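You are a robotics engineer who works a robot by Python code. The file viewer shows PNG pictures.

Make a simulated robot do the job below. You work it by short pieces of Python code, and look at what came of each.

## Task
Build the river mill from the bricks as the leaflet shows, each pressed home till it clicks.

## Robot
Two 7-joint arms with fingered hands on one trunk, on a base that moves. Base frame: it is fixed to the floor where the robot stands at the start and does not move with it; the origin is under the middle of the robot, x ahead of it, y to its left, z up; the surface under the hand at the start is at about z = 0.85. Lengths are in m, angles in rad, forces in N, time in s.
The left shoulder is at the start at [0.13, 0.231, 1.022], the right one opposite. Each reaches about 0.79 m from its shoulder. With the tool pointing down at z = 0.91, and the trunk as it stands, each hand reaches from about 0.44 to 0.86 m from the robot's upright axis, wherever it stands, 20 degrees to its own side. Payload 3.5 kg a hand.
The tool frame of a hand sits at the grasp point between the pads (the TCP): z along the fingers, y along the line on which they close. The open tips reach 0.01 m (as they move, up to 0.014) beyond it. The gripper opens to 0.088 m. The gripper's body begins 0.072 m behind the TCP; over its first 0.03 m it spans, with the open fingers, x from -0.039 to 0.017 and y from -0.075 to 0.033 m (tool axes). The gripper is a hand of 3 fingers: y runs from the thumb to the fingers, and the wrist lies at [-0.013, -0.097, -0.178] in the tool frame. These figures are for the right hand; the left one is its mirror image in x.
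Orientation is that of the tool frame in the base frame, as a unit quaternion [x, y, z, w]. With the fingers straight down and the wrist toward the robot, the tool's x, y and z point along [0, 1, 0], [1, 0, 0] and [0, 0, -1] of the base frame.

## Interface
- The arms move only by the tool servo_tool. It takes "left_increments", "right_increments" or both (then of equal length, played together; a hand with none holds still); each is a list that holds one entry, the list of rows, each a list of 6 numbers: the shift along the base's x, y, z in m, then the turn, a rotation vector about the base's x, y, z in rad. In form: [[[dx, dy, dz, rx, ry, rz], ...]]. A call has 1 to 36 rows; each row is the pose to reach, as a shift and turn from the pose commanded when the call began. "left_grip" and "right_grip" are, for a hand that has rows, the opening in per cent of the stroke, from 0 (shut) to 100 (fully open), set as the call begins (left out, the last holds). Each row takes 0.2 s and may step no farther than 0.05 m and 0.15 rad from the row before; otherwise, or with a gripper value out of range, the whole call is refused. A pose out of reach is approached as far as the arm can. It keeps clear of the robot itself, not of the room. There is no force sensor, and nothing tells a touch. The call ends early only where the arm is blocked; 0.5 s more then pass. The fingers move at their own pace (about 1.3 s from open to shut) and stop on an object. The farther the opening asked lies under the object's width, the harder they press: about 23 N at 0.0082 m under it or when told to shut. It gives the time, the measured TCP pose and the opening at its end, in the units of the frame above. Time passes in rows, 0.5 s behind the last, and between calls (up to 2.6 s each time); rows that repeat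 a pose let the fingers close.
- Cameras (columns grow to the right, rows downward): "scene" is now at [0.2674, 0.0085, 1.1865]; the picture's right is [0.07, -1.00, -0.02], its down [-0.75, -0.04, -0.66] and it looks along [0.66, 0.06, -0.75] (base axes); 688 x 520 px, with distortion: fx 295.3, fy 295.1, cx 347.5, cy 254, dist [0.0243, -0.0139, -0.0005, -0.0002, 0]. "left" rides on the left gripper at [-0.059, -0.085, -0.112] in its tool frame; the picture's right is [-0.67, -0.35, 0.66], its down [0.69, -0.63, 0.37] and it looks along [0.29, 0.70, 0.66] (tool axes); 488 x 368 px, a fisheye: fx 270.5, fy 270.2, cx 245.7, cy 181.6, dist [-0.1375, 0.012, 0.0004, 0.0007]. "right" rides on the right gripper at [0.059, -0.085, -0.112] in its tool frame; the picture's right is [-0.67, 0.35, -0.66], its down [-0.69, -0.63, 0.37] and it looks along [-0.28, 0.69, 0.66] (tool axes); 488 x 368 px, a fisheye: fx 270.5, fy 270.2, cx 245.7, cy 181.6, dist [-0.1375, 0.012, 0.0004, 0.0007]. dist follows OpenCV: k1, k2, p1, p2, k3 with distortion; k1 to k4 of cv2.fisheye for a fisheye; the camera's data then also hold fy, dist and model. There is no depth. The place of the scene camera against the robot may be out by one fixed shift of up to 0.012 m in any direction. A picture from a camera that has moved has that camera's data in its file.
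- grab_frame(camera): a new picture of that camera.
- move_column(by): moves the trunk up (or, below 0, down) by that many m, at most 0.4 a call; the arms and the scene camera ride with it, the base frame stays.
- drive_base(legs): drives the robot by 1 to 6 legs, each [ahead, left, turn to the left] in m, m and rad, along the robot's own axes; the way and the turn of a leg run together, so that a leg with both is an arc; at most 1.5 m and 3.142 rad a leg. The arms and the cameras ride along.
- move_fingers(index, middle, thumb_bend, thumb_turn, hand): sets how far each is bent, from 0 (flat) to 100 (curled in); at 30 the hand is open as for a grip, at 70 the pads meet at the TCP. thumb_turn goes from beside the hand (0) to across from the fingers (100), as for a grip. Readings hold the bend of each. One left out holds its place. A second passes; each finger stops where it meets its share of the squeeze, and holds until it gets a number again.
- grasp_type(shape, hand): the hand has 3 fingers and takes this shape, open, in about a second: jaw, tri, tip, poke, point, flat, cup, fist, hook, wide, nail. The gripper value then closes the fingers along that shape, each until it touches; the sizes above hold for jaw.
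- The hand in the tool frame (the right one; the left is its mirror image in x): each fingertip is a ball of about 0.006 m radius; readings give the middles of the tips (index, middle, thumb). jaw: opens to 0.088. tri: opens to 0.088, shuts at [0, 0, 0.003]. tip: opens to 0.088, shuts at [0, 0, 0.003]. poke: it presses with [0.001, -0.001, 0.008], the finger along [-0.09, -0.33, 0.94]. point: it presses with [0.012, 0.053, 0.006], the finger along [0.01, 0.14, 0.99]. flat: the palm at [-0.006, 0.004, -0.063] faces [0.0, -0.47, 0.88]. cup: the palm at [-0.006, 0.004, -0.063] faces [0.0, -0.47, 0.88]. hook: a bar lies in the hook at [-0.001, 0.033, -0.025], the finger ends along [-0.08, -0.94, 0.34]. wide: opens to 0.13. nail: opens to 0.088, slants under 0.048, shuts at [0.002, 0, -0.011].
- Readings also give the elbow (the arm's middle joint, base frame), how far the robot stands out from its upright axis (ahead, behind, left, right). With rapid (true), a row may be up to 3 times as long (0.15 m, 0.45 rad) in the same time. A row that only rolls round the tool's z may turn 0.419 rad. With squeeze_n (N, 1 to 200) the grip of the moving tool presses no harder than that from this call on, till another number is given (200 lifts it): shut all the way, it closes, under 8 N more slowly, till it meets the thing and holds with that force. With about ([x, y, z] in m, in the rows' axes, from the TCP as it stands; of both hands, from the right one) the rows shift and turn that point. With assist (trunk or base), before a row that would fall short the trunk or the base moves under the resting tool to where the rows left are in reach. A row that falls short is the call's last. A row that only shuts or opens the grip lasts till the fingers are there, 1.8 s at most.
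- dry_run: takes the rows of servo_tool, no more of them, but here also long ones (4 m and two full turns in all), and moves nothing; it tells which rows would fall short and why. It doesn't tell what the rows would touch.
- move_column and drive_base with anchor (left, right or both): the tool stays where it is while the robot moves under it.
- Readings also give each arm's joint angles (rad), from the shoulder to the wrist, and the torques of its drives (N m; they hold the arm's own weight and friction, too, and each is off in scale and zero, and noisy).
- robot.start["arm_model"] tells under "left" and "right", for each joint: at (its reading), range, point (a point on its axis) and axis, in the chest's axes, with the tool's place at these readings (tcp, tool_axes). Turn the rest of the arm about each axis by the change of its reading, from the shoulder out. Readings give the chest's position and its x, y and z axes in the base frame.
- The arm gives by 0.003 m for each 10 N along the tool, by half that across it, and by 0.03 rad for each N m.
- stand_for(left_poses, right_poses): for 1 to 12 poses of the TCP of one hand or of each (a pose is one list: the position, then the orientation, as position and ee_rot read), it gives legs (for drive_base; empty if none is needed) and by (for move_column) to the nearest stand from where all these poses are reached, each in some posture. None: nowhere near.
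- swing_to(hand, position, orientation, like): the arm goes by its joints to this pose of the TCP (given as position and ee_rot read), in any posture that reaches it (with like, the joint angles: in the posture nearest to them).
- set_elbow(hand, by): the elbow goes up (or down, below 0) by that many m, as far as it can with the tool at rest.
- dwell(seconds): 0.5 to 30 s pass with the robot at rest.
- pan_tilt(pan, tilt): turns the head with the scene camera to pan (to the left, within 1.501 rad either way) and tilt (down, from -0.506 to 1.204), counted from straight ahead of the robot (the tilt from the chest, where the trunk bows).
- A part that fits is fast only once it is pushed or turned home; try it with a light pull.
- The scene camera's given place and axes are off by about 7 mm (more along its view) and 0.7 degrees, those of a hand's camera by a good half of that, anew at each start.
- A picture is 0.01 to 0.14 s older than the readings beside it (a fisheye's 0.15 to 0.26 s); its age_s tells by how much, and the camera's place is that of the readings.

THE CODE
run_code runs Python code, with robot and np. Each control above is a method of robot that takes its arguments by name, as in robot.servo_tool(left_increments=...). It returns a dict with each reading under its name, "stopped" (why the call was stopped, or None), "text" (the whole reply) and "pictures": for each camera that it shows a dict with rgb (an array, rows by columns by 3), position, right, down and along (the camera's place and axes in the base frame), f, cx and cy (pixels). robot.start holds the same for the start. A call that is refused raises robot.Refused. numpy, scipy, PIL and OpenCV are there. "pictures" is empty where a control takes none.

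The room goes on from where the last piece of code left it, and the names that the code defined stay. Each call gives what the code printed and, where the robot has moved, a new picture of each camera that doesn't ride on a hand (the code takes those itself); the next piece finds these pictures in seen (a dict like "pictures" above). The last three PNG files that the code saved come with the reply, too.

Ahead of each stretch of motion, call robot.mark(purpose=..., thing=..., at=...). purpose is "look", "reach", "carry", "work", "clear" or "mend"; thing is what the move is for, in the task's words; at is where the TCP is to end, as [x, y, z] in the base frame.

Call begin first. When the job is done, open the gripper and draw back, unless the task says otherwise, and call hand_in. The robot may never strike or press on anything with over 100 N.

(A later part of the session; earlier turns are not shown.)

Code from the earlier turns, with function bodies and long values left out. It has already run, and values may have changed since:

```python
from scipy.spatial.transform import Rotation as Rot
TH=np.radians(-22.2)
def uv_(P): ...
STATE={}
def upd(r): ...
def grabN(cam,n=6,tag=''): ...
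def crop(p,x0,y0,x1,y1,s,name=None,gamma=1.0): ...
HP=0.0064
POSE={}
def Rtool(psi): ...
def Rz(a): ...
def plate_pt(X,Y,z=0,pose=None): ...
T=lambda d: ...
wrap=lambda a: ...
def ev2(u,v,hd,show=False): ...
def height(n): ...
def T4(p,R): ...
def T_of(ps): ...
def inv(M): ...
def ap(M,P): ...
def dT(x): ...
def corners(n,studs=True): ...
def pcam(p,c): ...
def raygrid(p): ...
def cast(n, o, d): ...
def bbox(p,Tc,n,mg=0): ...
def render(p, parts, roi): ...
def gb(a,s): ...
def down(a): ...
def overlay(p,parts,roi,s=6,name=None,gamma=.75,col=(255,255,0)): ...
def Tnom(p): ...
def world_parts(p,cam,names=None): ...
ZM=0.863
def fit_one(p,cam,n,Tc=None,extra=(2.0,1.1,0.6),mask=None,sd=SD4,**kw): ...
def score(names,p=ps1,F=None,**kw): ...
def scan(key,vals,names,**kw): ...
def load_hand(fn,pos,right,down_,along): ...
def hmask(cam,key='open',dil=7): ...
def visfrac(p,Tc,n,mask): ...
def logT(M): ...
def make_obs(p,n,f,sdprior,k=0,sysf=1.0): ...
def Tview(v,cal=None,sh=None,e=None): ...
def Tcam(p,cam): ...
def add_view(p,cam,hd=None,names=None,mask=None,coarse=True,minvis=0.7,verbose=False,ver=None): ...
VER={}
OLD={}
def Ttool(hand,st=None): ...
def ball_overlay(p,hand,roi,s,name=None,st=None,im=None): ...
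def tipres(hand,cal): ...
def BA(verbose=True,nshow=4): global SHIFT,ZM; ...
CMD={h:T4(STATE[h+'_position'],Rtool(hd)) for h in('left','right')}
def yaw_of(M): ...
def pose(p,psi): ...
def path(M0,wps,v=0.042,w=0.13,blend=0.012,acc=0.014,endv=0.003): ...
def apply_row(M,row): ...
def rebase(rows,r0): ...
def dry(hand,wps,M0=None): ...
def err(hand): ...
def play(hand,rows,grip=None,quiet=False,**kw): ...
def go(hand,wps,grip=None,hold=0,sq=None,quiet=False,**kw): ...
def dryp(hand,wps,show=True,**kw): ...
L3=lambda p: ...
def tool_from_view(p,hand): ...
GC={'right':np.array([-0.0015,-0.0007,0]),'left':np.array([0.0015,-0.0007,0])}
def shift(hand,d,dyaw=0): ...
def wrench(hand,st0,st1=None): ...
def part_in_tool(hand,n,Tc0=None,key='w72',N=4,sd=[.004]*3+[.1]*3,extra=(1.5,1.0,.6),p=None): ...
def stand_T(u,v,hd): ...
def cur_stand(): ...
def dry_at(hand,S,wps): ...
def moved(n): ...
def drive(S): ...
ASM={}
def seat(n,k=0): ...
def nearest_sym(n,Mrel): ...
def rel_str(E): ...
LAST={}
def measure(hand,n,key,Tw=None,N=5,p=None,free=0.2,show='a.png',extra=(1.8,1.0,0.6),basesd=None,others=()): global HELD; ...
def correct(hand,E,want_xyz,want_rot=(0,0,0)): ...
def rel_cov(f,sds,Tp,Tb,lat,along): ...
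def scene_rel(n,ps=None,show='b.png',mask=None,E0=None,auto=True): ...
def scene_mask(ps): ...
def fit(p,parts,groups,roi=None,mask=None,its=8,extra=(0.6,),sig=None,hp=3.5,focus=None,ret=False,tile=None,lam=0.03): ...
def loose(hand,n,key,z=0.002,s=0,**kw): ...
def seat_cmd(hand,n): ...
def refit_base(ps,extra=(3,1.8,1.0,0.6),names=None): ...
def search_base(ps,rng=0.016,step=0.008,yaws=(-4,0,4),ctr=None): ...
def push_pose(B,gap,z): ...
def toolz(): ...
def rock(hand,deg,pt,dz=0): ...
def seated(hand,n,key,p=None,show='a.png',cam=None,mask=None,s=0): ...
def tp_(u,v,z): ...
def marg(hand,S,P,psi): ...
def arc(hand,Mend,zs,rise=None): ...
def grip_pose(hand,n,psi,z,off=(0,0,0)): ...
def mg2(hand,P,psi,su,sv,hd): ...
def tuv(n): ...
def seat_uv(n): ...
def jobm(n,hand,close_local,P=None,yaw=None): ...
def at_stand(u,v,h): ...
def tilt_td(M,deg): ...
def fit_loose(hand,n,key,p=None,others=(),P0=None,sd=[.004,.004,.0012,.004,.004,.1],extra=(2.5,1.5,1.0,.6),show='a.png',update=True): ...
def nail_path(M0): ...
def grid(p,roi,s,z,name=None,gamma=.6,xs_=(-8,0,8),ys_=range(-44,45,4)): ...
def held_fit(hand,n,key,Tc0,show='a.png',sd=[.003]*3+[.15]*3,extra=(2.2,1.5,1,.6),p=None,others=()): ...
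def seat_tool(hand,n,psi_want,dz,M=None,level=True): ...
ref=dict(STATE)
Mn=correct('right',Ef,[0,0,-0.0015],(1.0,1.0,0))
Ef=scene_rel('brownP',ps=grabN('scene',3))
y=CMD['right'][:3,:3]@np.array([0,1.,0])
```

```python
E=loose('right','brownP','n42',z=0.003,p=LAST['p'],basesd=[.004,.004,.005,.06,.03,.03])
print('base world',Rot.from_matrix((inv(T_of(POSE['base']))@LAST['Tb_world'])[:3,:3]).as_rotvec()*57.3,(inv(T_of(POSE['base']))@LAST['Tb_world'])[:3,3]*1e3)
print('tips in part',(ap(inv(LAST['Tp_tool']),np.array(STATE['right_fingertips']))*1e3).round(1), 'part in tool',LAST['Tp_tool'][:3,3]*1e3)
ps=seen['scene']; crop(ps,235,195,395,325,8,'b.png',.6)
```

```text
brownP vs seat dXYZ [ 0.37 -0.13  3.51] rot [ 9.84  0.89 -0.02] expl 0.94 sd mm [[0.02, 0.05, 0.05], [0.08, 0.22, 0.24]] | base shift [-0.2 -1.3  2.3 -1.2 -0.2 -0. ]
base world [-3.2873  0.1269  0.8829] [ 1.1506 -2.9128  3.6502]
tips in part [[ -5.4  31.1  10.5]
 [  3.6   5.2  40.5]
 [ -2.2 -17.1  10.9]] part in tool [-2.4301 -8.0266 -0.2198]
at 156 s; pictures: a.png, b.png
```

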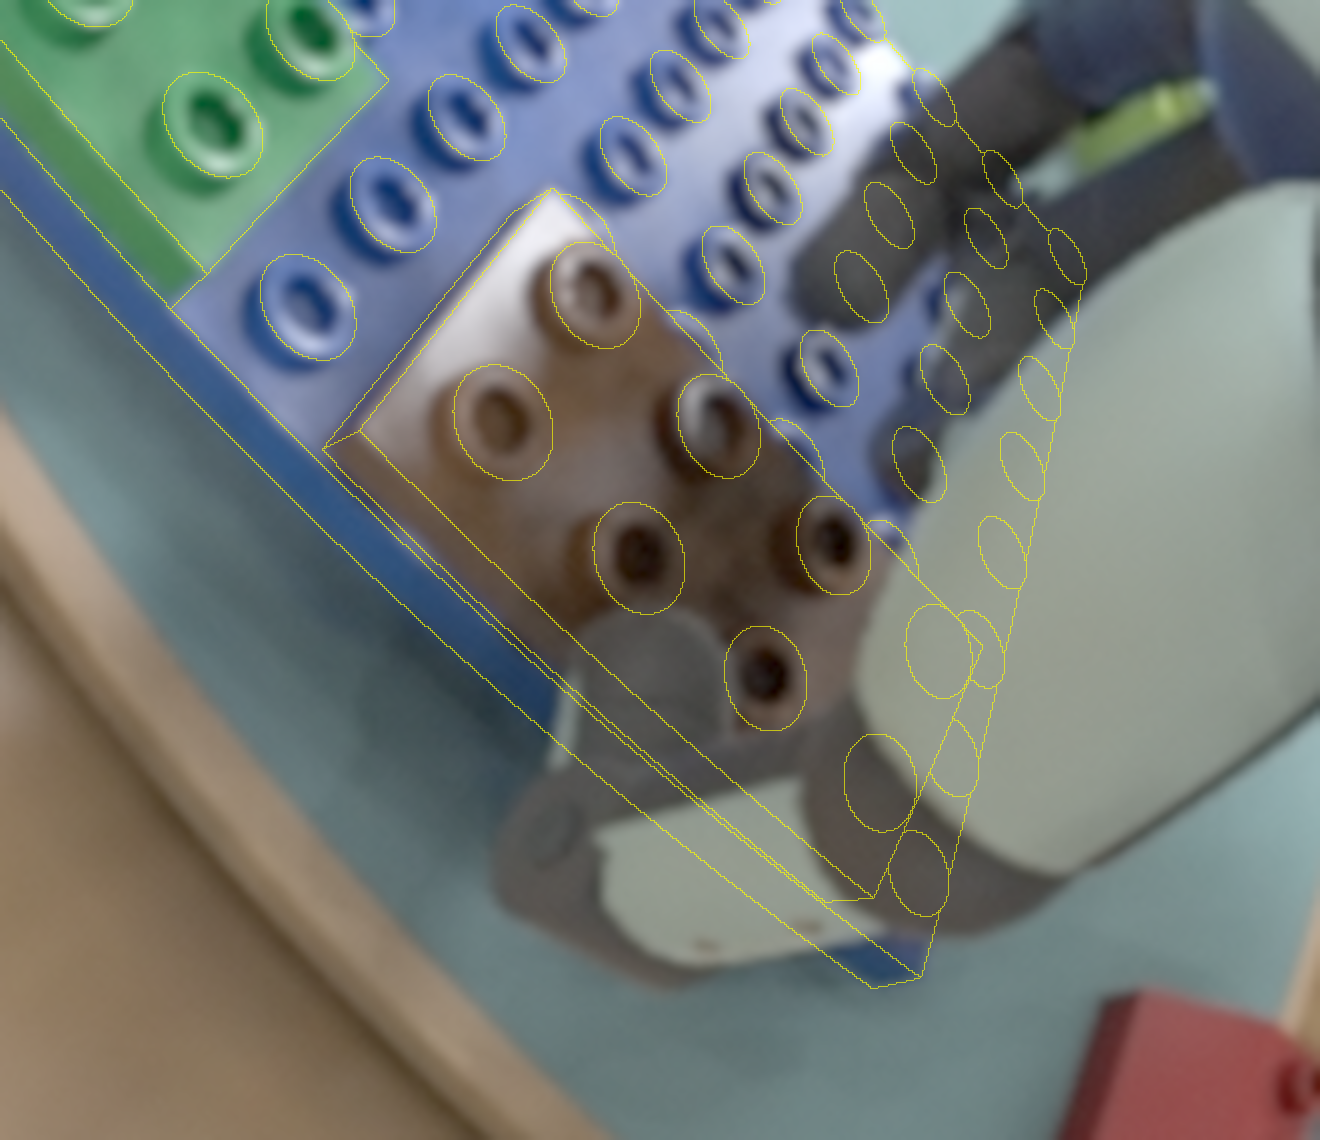

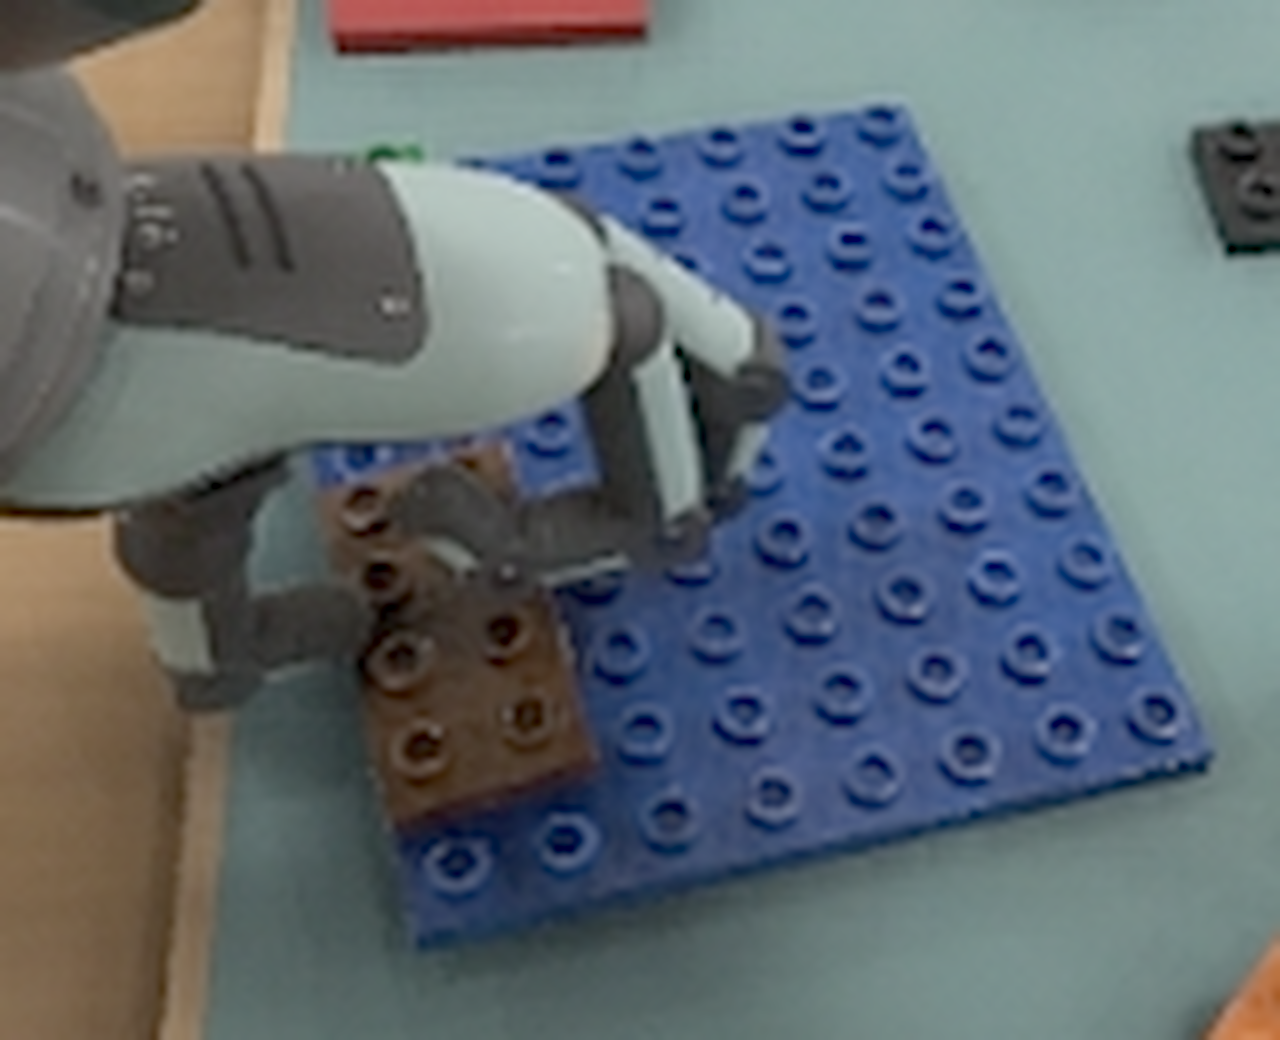

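```python
robot.mark(purpose='mend',thing='brown 2x4 plate (free the nail)',at=L3(CMD['right'][:3,3]-[0,0,.01]))
th=np.array(STATE['right_fingertips'][2]); M0=CMD['right']; tilt_now=np.degrees(np.arcsin(M0[2,1])); print('tilt',tilt_now)
M1=rock('right',-(tilt_now+2.5),th,dz=0.007)
print('tips z over base top',(ap(M1,np.array(STATE['right_fingertips']))[:,2]-ZM-HP)*1e3, 'now',(ap(M0,np.array(STATE['right_fingertips']))[:,2]-ZM-HP)*1e3)
go('right',[M1],v=0.005,w=0.06,endv=0.001); print('F',wrench('right',ref).round(1))
go('right',[CMD['right']],grip=54,hold=1); print('F',wrench('right',ref).round(1),STATE['right_fingertips'])
E=loose('right','brownP','n42',z=0.003,N=3,basesd=[.004,.004,.005,.06,.03,.03])
def base_dev():
    Dv=inv(T_of(POSE['base']))@LAST['Tb_world']; print('base off: mm',(Dv[:3,3]*1e3).round(1),'deg',(Rot.from_matrix(Dv[:3,:3]).as_rotvec()*57.3).round(2))
base_dev(); print('tips in part',(ap(inv(LAST['Tp_tool']),np.array(STATE['right_fingertips']))*1e3).round(1))
```

```text
tilt 6.918897970617677
tips z over base top [ 9.2272 40.3754 12.0341] now [24.1568 50.8162 19.0341]
t157.7 right cmd [0.7281 0.3627 0.8649] psi -74.9 err [-1.17 -0.19  0.51  0.   -0.1   0.24] gap 0.0369 elbow z 1.1185
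F [ 0.5 -2.  -1.7]
t158.6 right cmd [0.7281 0.3627 0.8649] psi -74.9 err [-0.57  0.11  1.41  0.11 -0.23  0.35] gap 0.047 elbow z 1.1207
F [ 0.8 -1.8 -2.4] [[0.0, 0.0287, -0.0108], [-0.0069, -0.0028, -0.0406], [0.0006, -0.0301, -0.0108]]
brownP vs seat dXYZ [0.45 0.04 2.87] rot [ 5.96 -0.04 -0.41] expl 0.93 sd mm [[0.01, 0.03, 0.05], [0.11, 0.25, 0.33]] | base shift [ 0.8 -0.2  0.1  0.2  0.2  0.6]
base off: mm [ 2.7 -3.   0.1] deg [ 0.05 -0.06  2.58]
tips in part [[ -7.7  36.6   3.6]
 [  0.3  10.2  37.7]
 [ -6.  -21.5  12.4]]
at 159 s; pictures: scene, a.png
```

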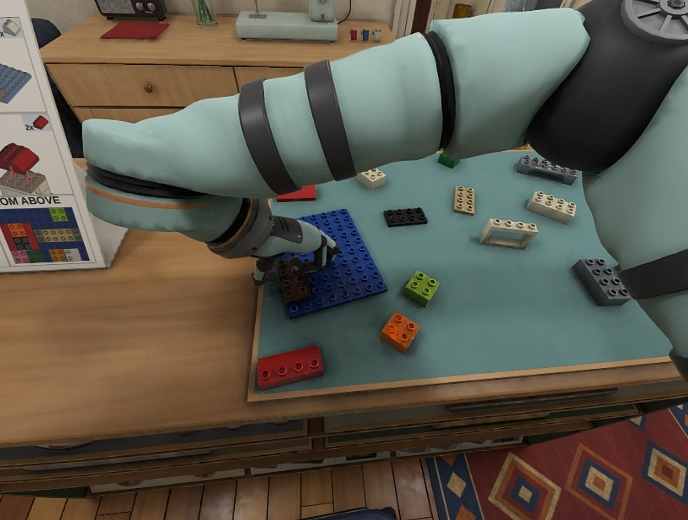

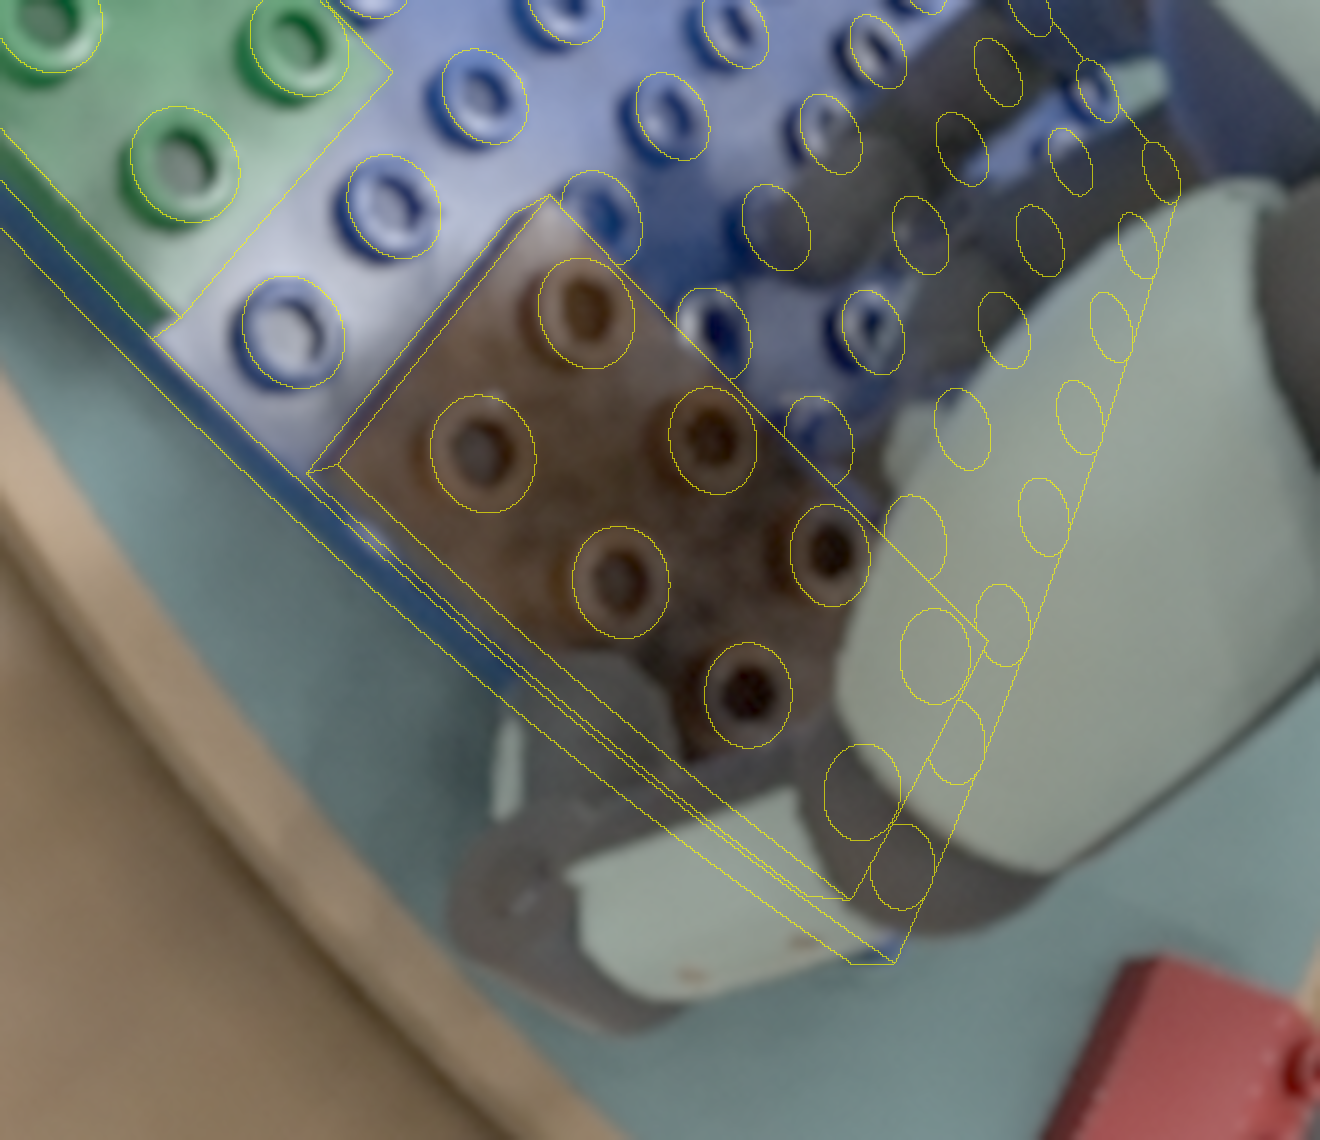

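```python
def set_base(W): POSE['base']=np.array([W[0,3],W[1,3],ZM,np.arctan2(W[1,0],W[0,0])])
set_base(LAST['Tb_world'])
def tips_jaw(hand,g):
    h=(g/100*0.088)/2+0.0062; s=1 if hand=='right' else -1
    return np.array([[s*.0053,h,.003],[-s*.009,h,.003],[-s*.0002,-h,.0026]])
def press_pose(hand,Ms,thumb,fing,z):
    """Ms: frame (plate axes) ; thumb, fing: xy in it for the thumb and the middle between the two fingers; z: height of the balls' centres. gives pose and grip"""
    a=ap(Ms,np.r_[thumb,z]); b=ap(Ms,np.r_[fing,z]); L=np.linalg.norm(b-a); g=(np.sqrt(L**2-0.00165**2)-0.0124)/0.088*100; t=tips_jaw(hand,g); ta=t[2]; tb=t[:2].mean(0)
    d0=Rtool(0)@(tb-ta); psi=np.arctan2(*(b-a)[[1,0]])-np.arctan2(d0[1],d0[0]); R=Rtool(psi)
    return T4((a+b)/2-R@((ta+tb)/2),R),g
Sc=seat_cmd('right','brownP')
Mp,g=press_pose('right',Sc,[.024,.008],[-.024,0],HP+0.0037+0.006+0.008); print(g,np.degrees(wrap(yaw_of(Mp)-TH)))
robot.mark(purpose='work',thing='brown 2x4 plate (press home)',at=L3(Mp[:3,3]-[0,0,.008]))
up=pose(np.r_[Mp[:2,3],Sc[2,3]+0.033],yaw_of(CMD['right'])+0.25)
go('right',[shift('right',[0,0,.016]),up],v=0.02,blend=0.005,quiet=True)
upd(robot.grasp_type(shape='jaw',hand='right'))
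wp=[T4(Mp[:3,3]+[0,0,0.008],Rz(-0.1)@Mp[:3,:3]),Mp]
print(dryp('right',wp,blend=0.004,w=0.145,show=False)[:150])
go('right',wp,grip=g,blend=0.004,w=0.145,acc=0.02,endv=0.001)
E=loose('right','brownP','w36',z=0.003,N=3); base_dev(); ref=dict(STATE)
def tips_in(hand,n): return (ap(inv(LAST['Tb_tool']@T4(seat(n)[:3,3],np.eye(3))),np.array(STATE[hand+'_fingertips']))*1e3).round(1).tolist()
print(tips_in('right','brownP'))
```

```text
41.175134866202804 24.66591880966107
every row is in reach
t164.0 right cmd [0.7225 0.3676 0.891 ] psi 24.7 err [-0.58 -0.63  0.28 -0.09  0.24  0.13] gap 0.0356 elbow z 1.125
brownP vs seat dXYZ [-0.78  0.16  1.79] rot [6.84 1.44 0.07] expl 0.93 sd mm [[0.05, 0.05, 0.1], [0.29, 0.09, 0.39]] | base shift [-0.3  0.4 -0.4 -0.   0.1 -0. ]
base off: mm [ 0.4  0.2 -0.6] deg [-0.06 -0.06  0.54]
[[-23.4, -6.4, 22.7], [-26.5, 8.0, 24.4], [23.7, 7.7, 24.7]]
at 164 s; pictures: scene, a.png
```

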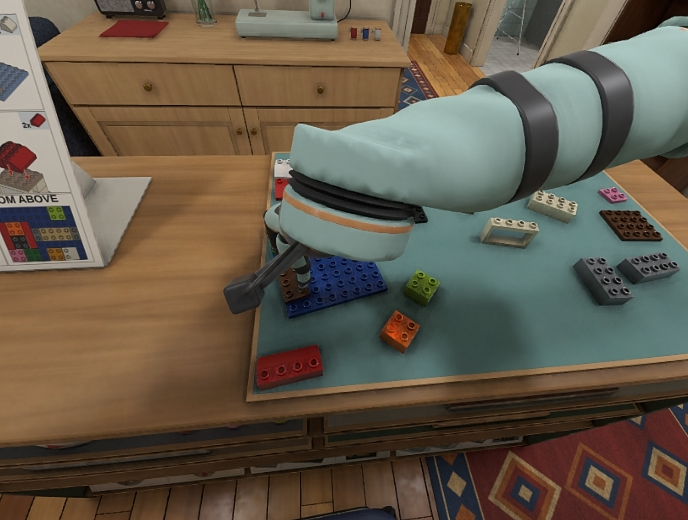

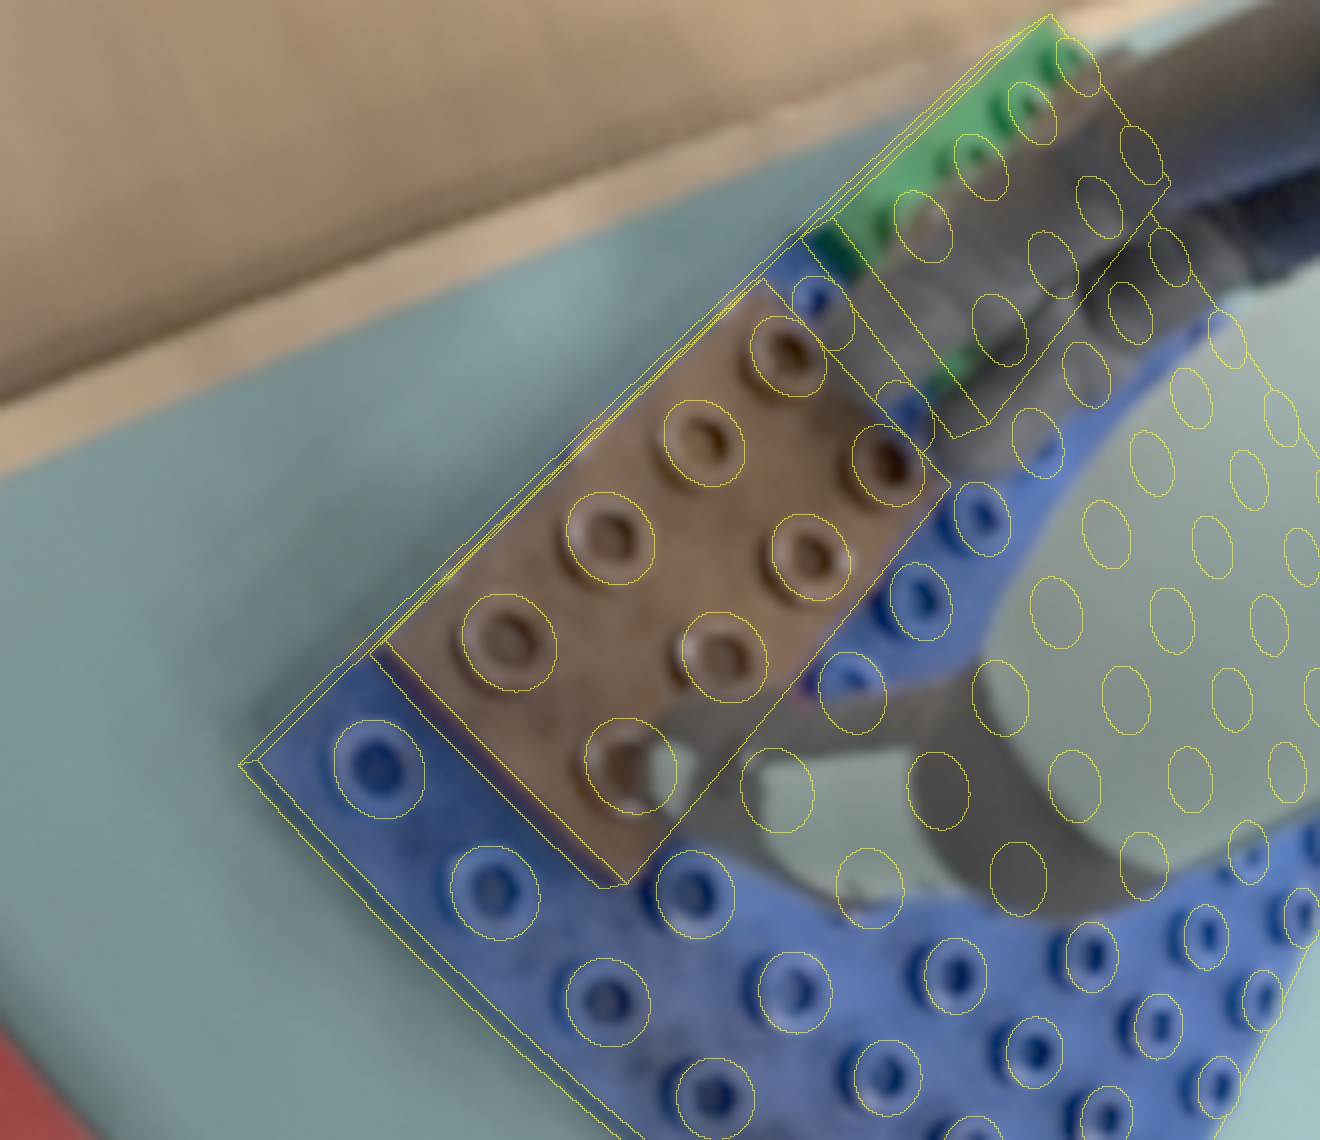

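```python
go('right',[shift('right',[0,0,-0.0125])],v=0.004,endv=0.001,acc=0.004); print('F',wrench('right',ref).round(1))
z=seated('right','brownP','w36'); print(tips_in('right','brownP')); base_dev()
```

```text
t165.2 right cmd [0.7225 0.3676 0.8785] psi 24.7 err [ 0.32 -0.53  4.88 -0.16 -0.17  0.05] gap 0.0362 elbow z 1.1208
F [-1.2 -0.6 17.2]
brownP [right] corner gaps mm [-0.2   0.24  0.27 -0.18] mean 0.03 +-0.09 expl 0.95
[[-22.5, -6.9, 14.2], [-25.7, 7.5, 15.9], [24.6, 7.3, 16.6]]
base off: mm [ 0.7 -0.6  0.9] deg [-0.22  0.04  0.03]
at 165 s; pictures: scene, a.png
```

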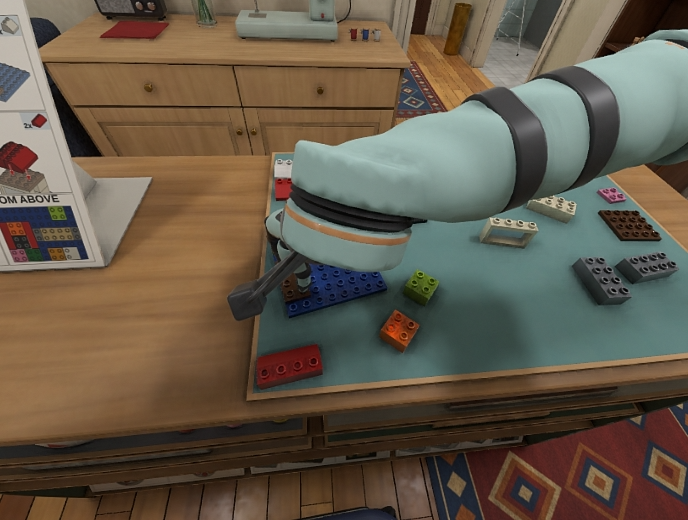

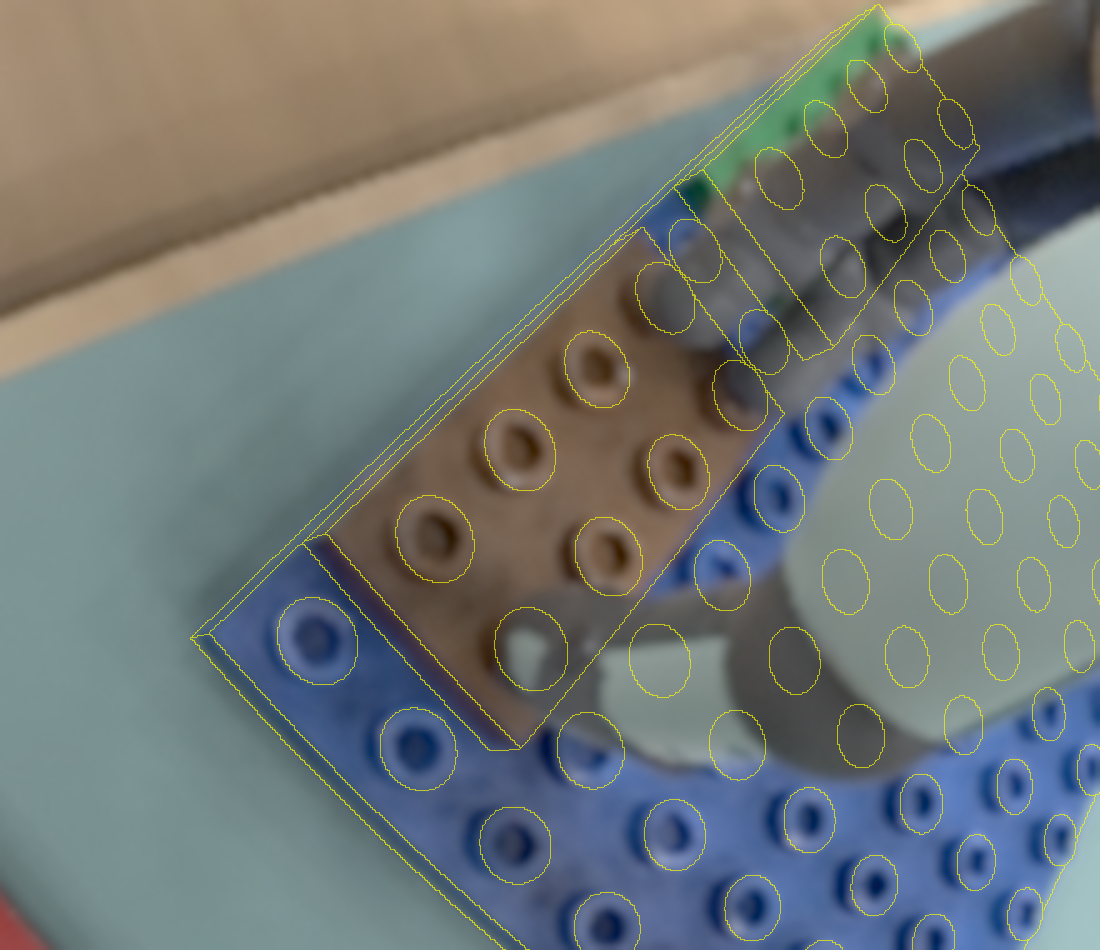

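```python
def done(n):
    ASM[n]=seat(n); OLD[n+VER.get(n,'')]=POSE.pop(n); print('done:',list(ASM))
def route(hand,Mend,zs,pre=(),down=0.012,tries=((0,0),(.03,0),(.06,0),(.09,0),(-.03,0)),turn=(0.0,1.0),**kw):
    """lift, travel at height zs (bulging away from the robot if the arm needs it), and come straight down; checked by a dry run"""
    M0=pre[-1] if len(pre) else CMD[hand]; a=M0[:3,3]; b=Mend[:3,3]; d=b-a; d[2]=0; L=np.linalg.norm(d); rv=Rot.from_matrix(Mend[:3,:3]@M0[:3,:3].T).as_rotvec(); ah=cur_stand()[:3,0]
    f0=min(0.3,0.6*max(zs-a[2],0)/max(L,1e-6)); f1=min(0.3,0.6*max(zs-b[2]-down,0)/max(L,1e-6))
    for bu,_ in tries:
        wp=list(pre)
        for f in (f0,0.5*(f0+1-f1),1-f1):
            p=a+f*d+ah*bu*np.sin(np.pi*f)**0.7; p[2]=zs; g=np.clip((f-turn[0])/(turn[1]-turn[0]),0,1); wp.append(T4(p,Rot.from_rotvec(g*rv).as_matrix()@M0[:3,:3]))
        if zs-b[2]>down+0.004 and down>0: wp.append(T4(b+[0,0,down],Mend[:3,:3]))
        wp.append(Mend); t=dryp(hand,wp,show=False,**kw)
        if 'every' in t:
            if bu: print('bulge',bu)
            return wp
        print('bulge',bu,t[:170])
    raise RuntimeError('no route')
ZG=0.0155
def pick_pose(hand,n,psi_want,z=ZG,off=(0,0,0),local=None):
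    """closing along the part's axis that is nearest to psi_want (table deg)"""
    c=[POSE[n][3]+k*np.pi/2 for k in range(4) if local is None or k%2==local//90]; psi=min(c,key=lambda p:abs(wrap(p-T(psi_want))))
    return grip_pose(hand,n,psi,z,np.array(off))
go('right',[shift('right',[0,0,-0.003])],v=0.003,endv=0.002); print('F',wrench('right',ref).round(1))
set_base(LAST['Tb_world']); done('brownP')
Mg=pick_pose('right','greyA',0); Mh=T4(Mg[:3,3]+[0,0,0.022],Mg[:3,:3])
wp=route('right',Mh,ZM+0.066,pre=[shift('right',[0,0,0.024])],endv=0.001,blend=0.008)
robot.mark(purpose='reach',thing='grey 2x4 brick',at=L3(Mg[:3,3]))
play('right',[[0,0,.006,0,0,0],[0,0,.016,0,0,0]],quiet=True) if False else None
go('right',wp,endv=0.001,blend=0.008) if False else None
print(len(path(CMD['right'],wp,endv=0.001,blend=0.008)),'rows'); print((path(CMD['right'],wp,endv=0.001,blend=0.008)[:4]*1e3).round(1))
```

```text
t166.0 right cmd [0.7225 0.3676 0.8755] psi 24.7 err [ 0.42 -0.33  7.68 -0.08 -0.08  0.05] gap 0.0379 elbow z 1.1208
F [-1.6 -2.3 23.9]
done: ['greenP', 'brownP']
15 rows
[[ -0.   -0.1  10.8   0.    0.   -0.1]
 [ -2.8  -5.5  34.    0.    0.   -7.2]
 [-16.8 -33.6  49.3   0.    0.  -43.6]
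 [-35.  -69.8  49.3   0.    0.  -90.5]]
at 166 s; pictures: scene
```

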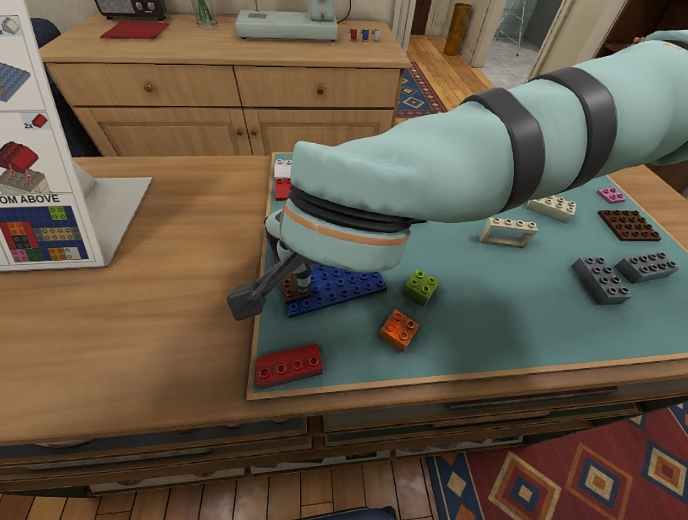

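```python
robot.mark(purpose='clear',thing='brown 2x4 plate',at=L3(CMD['right'][:3,3]+[0,0,.024]))
play('right',[[0,0,.010,0,0,0],[0,0,.024,0,0,0]],quiet=True)
robot.mark(purpose='reach',thing='grey 2x4 brick',at=L3(Mg[:3,3]))
wp=route('right',Mh,ZM+0.066,endv=0.001,blend=0.008)
go('right',wp,grip=88,endv=0.001,blend=0.008)
M,Wc=fit_loose('right','greyA','w72',others=['greyB'],sd=[.004,.004,.002,.004,.004,.05],extra=(1.8,1,.6))
ps=grabN('scene',6,'base'); Pb,f=refit_base(ps,extra=(1.8,1,.6)); print(uv_(Pb[:3]),np.degrees(Pb[3]-TH),uv_(POSE['base'][:3]),np.degrees(POSE['base'][3]-TH))
seated('right','brownP','w72',p=ps,cam='scene',show='b.png')
```

```text
t171.1 right cmd [0.5422 0.0079 0.8963] psi -2.1 err [1.39 0.94 0.77 0.39 0.25 0.59] gap 0.0774 elbow z 1.0912
greyA in tool [-1.8 -0.8 39. ] table [0.5    0.2106 0.8575] yaw -2.0 cmd frame [0.4982 0.2103 0.8573] expl 0.95 moved [ 1.7  0.  -1.3  0.1 -0.2  0.1]
base moved [-0.27  1.89 -0.02 -0.01  0.06 -0.  ] expl 0.94
[[0.5723 0.5765 0.8588]] 193.65316540101574 [[0.5716 0.5783 0.8588]] 193.65327258216342
brownP [scene] corner gaps mm [-0.11 -0.22 -0.04  0.07] mean -0.08 +-0.14 expl 0.93
at 171 s; pictures: scene, a.png, b.png
```

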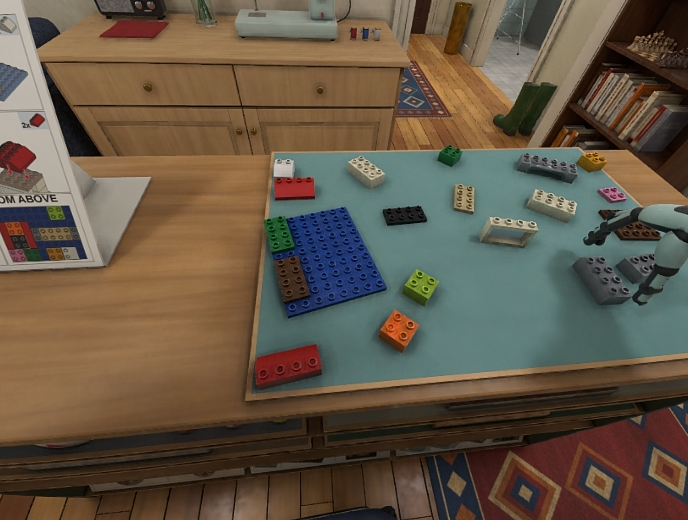

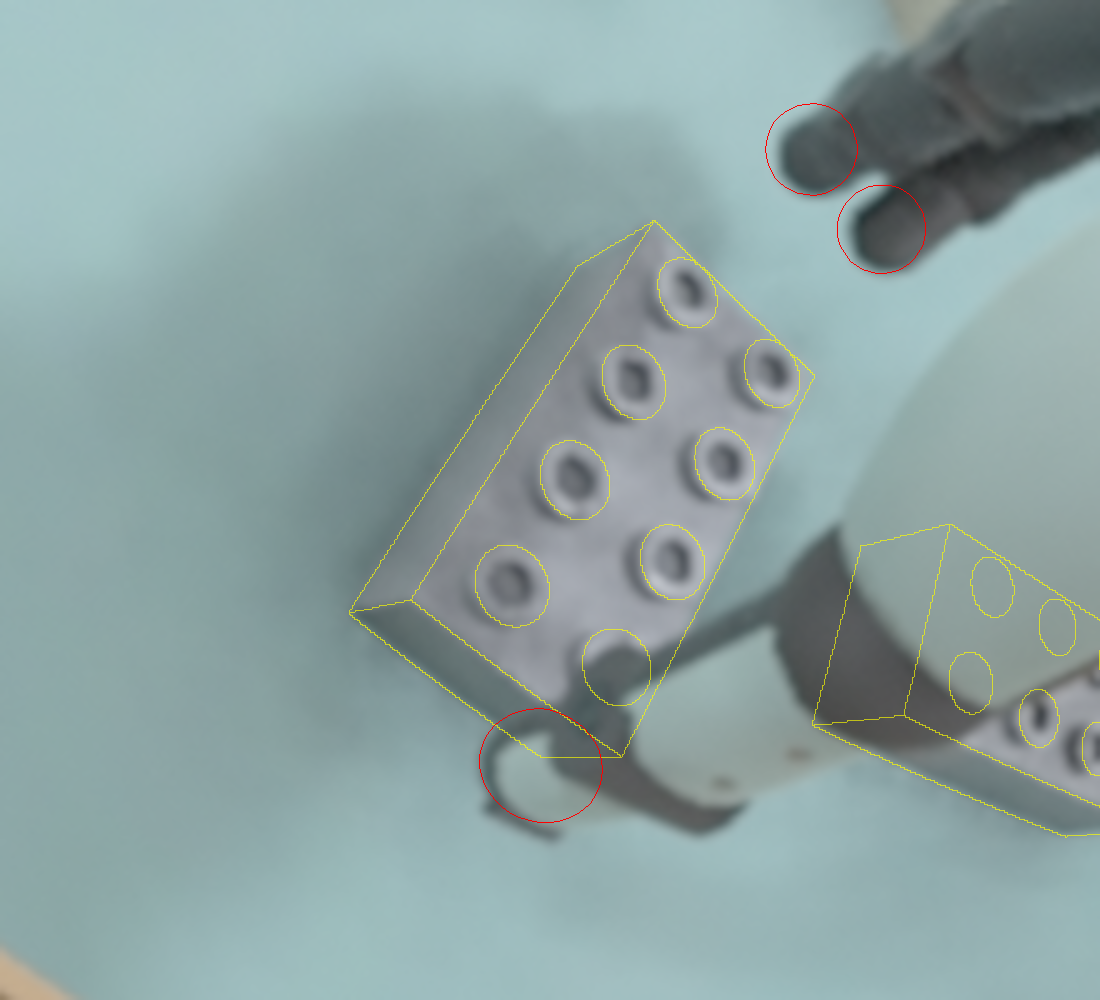

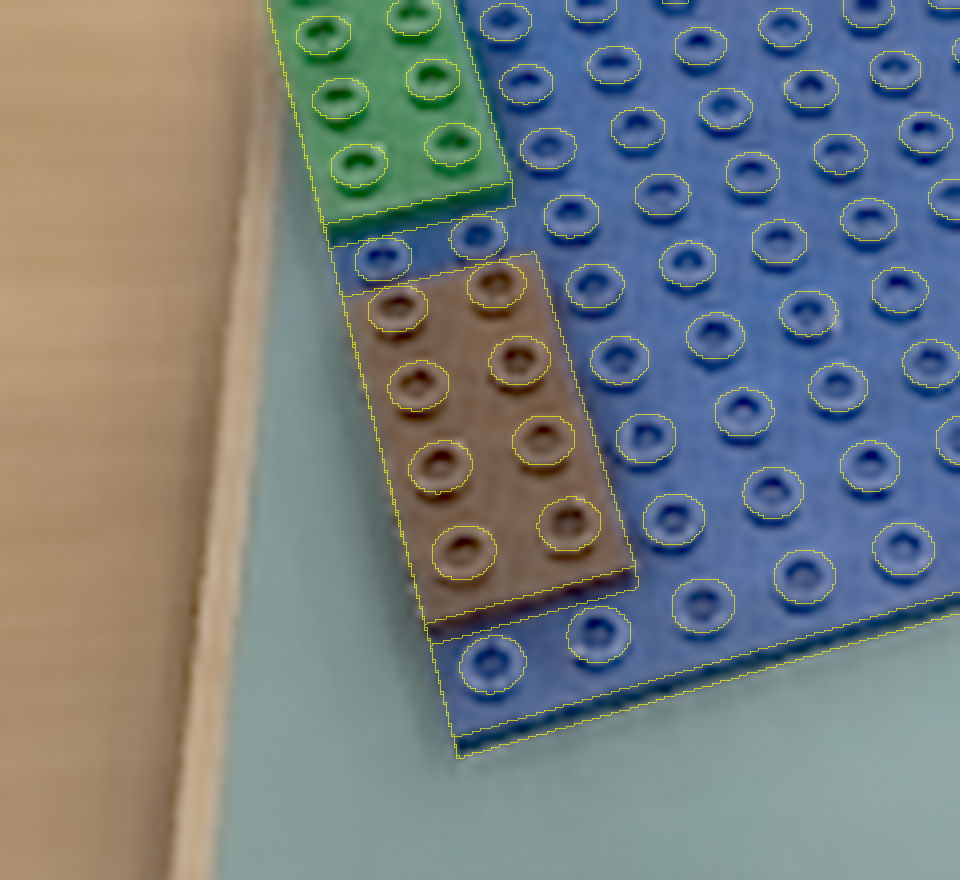

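```python
go('right',[T4(Mg[:3,3]-[0,0,0.001],Mg[:3,:3])],v=0.012,endv=0.001,quiet=True)
play('right',[[0]*6],grip=58,squeeze_n=200); print(STATE['right_fingertips'])
robot.mark(purpose='carry',thing='grey 2x4 brick',at=L3(plate_pt(2,3,ZG)))
M0=inv(CMD['right'])@T_of(POSE['greyA']); M0[:2,3]=GC['right'][:2]
M=held_fit('right','greyA','w72',M0,others=['greyB'],sd=[.003]*3+[.05]*3)
```

```text
t173.4 right cmd [0.5422 0.0079 0.8733] psi -2.1 err [-0.01  1.34  1.07  0.32 -0.07  0.17] gap 0.0527 elbow z 1.092
[[0.0058, 0.0329, 0.0027], [-0.0095, 0.0346, 0.0025], [-0.0001, -0.0329, 0.0018]]
greyA in tool mm [-3.12  0.76 15.63] up axis deg [-0.7 -0.7] x axis 88.9 expl 0.95 tips in part [[32.5, 8.5, 12.5], [33.9, -6.9, 12.8], [-33.4, 3.8, 14.2]]
at 173 s; pictures: scene, a.png
```

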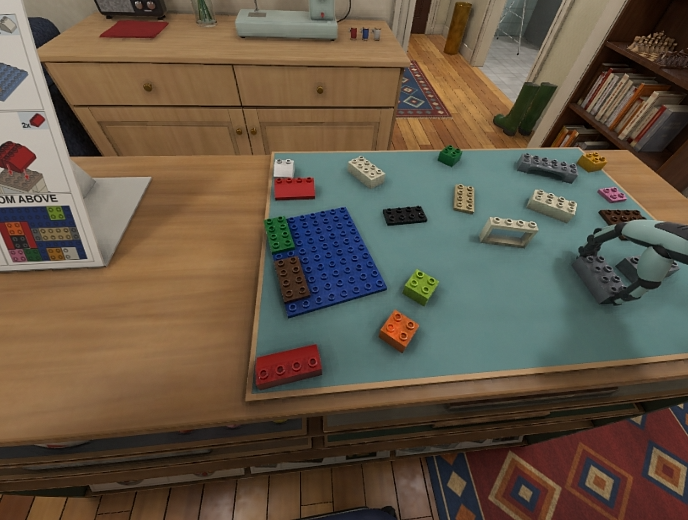

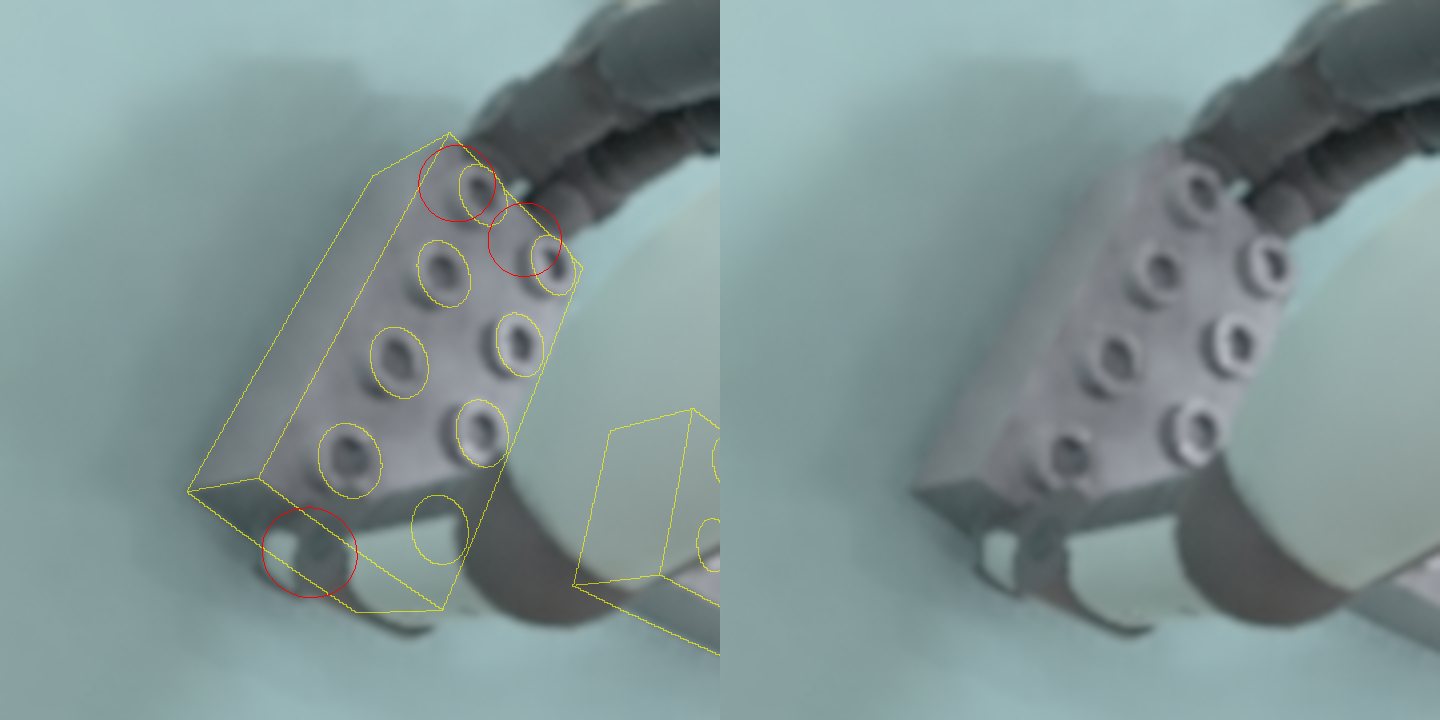

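```python
HELD=M.copy(); POSE['base']=(Pb+POSE['base'])/2
Mh=seat_tool('right','greyA',13,0.013); print(uv_(Mh[:3,3]),np.degrees(wrap(yaw_of(Mh)-TH)))
wp=route('right',Mh,ZM+0.074,pre=[shift('right',[0,0,0.02])],endv=0.001,blend=0.008,down=0.016)
go('right',wp,endv=0.001,blend=0.008); print(STATE['right_fingertips'])
E=measure('right','greyA','w72',N=4,free=0.05); Ef=scene_rel('greyA',ps=grabN('scene',4))
```

```text
[[0.6134 0.6071 0.8939]] 12.574765685443877
t177.8 right cmd [0.7973 0.3304 0.8939] psi 12.6 err [-1.01 -0.68  0.44  0.17  0.15  0.06] gap 0.0523 elbow z 1.1094
[[0.005, 0.0317, 0.0038], [-0.0084, 0.0321, 0.0029], [0.0003, -0.034, 0.0023]]
greyA vs seat dXYZ [ 1.67 -1.43 13.04] rot [-1.25  0.26 -0.3 ] expl 0.92 sd mm [[0.01, 0.02, 0.04], [0.18, 0.08, 0.17]] | base shift [-0.6  0.4  0.1 -0.1 -0.4  0.1]
   in tool [-2.71 -0.9  15.87] tilt [-1.2  0. ]
   scene dXYZ [ 0.66 -1.11 12.79] rot [-0.22  0.38 -0.21] expl 0.90 chi 1.9 => fused [ 1.61 -1.37 13.06] +- [0.44 0.28 0.62]
at 178 s; pictures: scene, a.png, b.png
```

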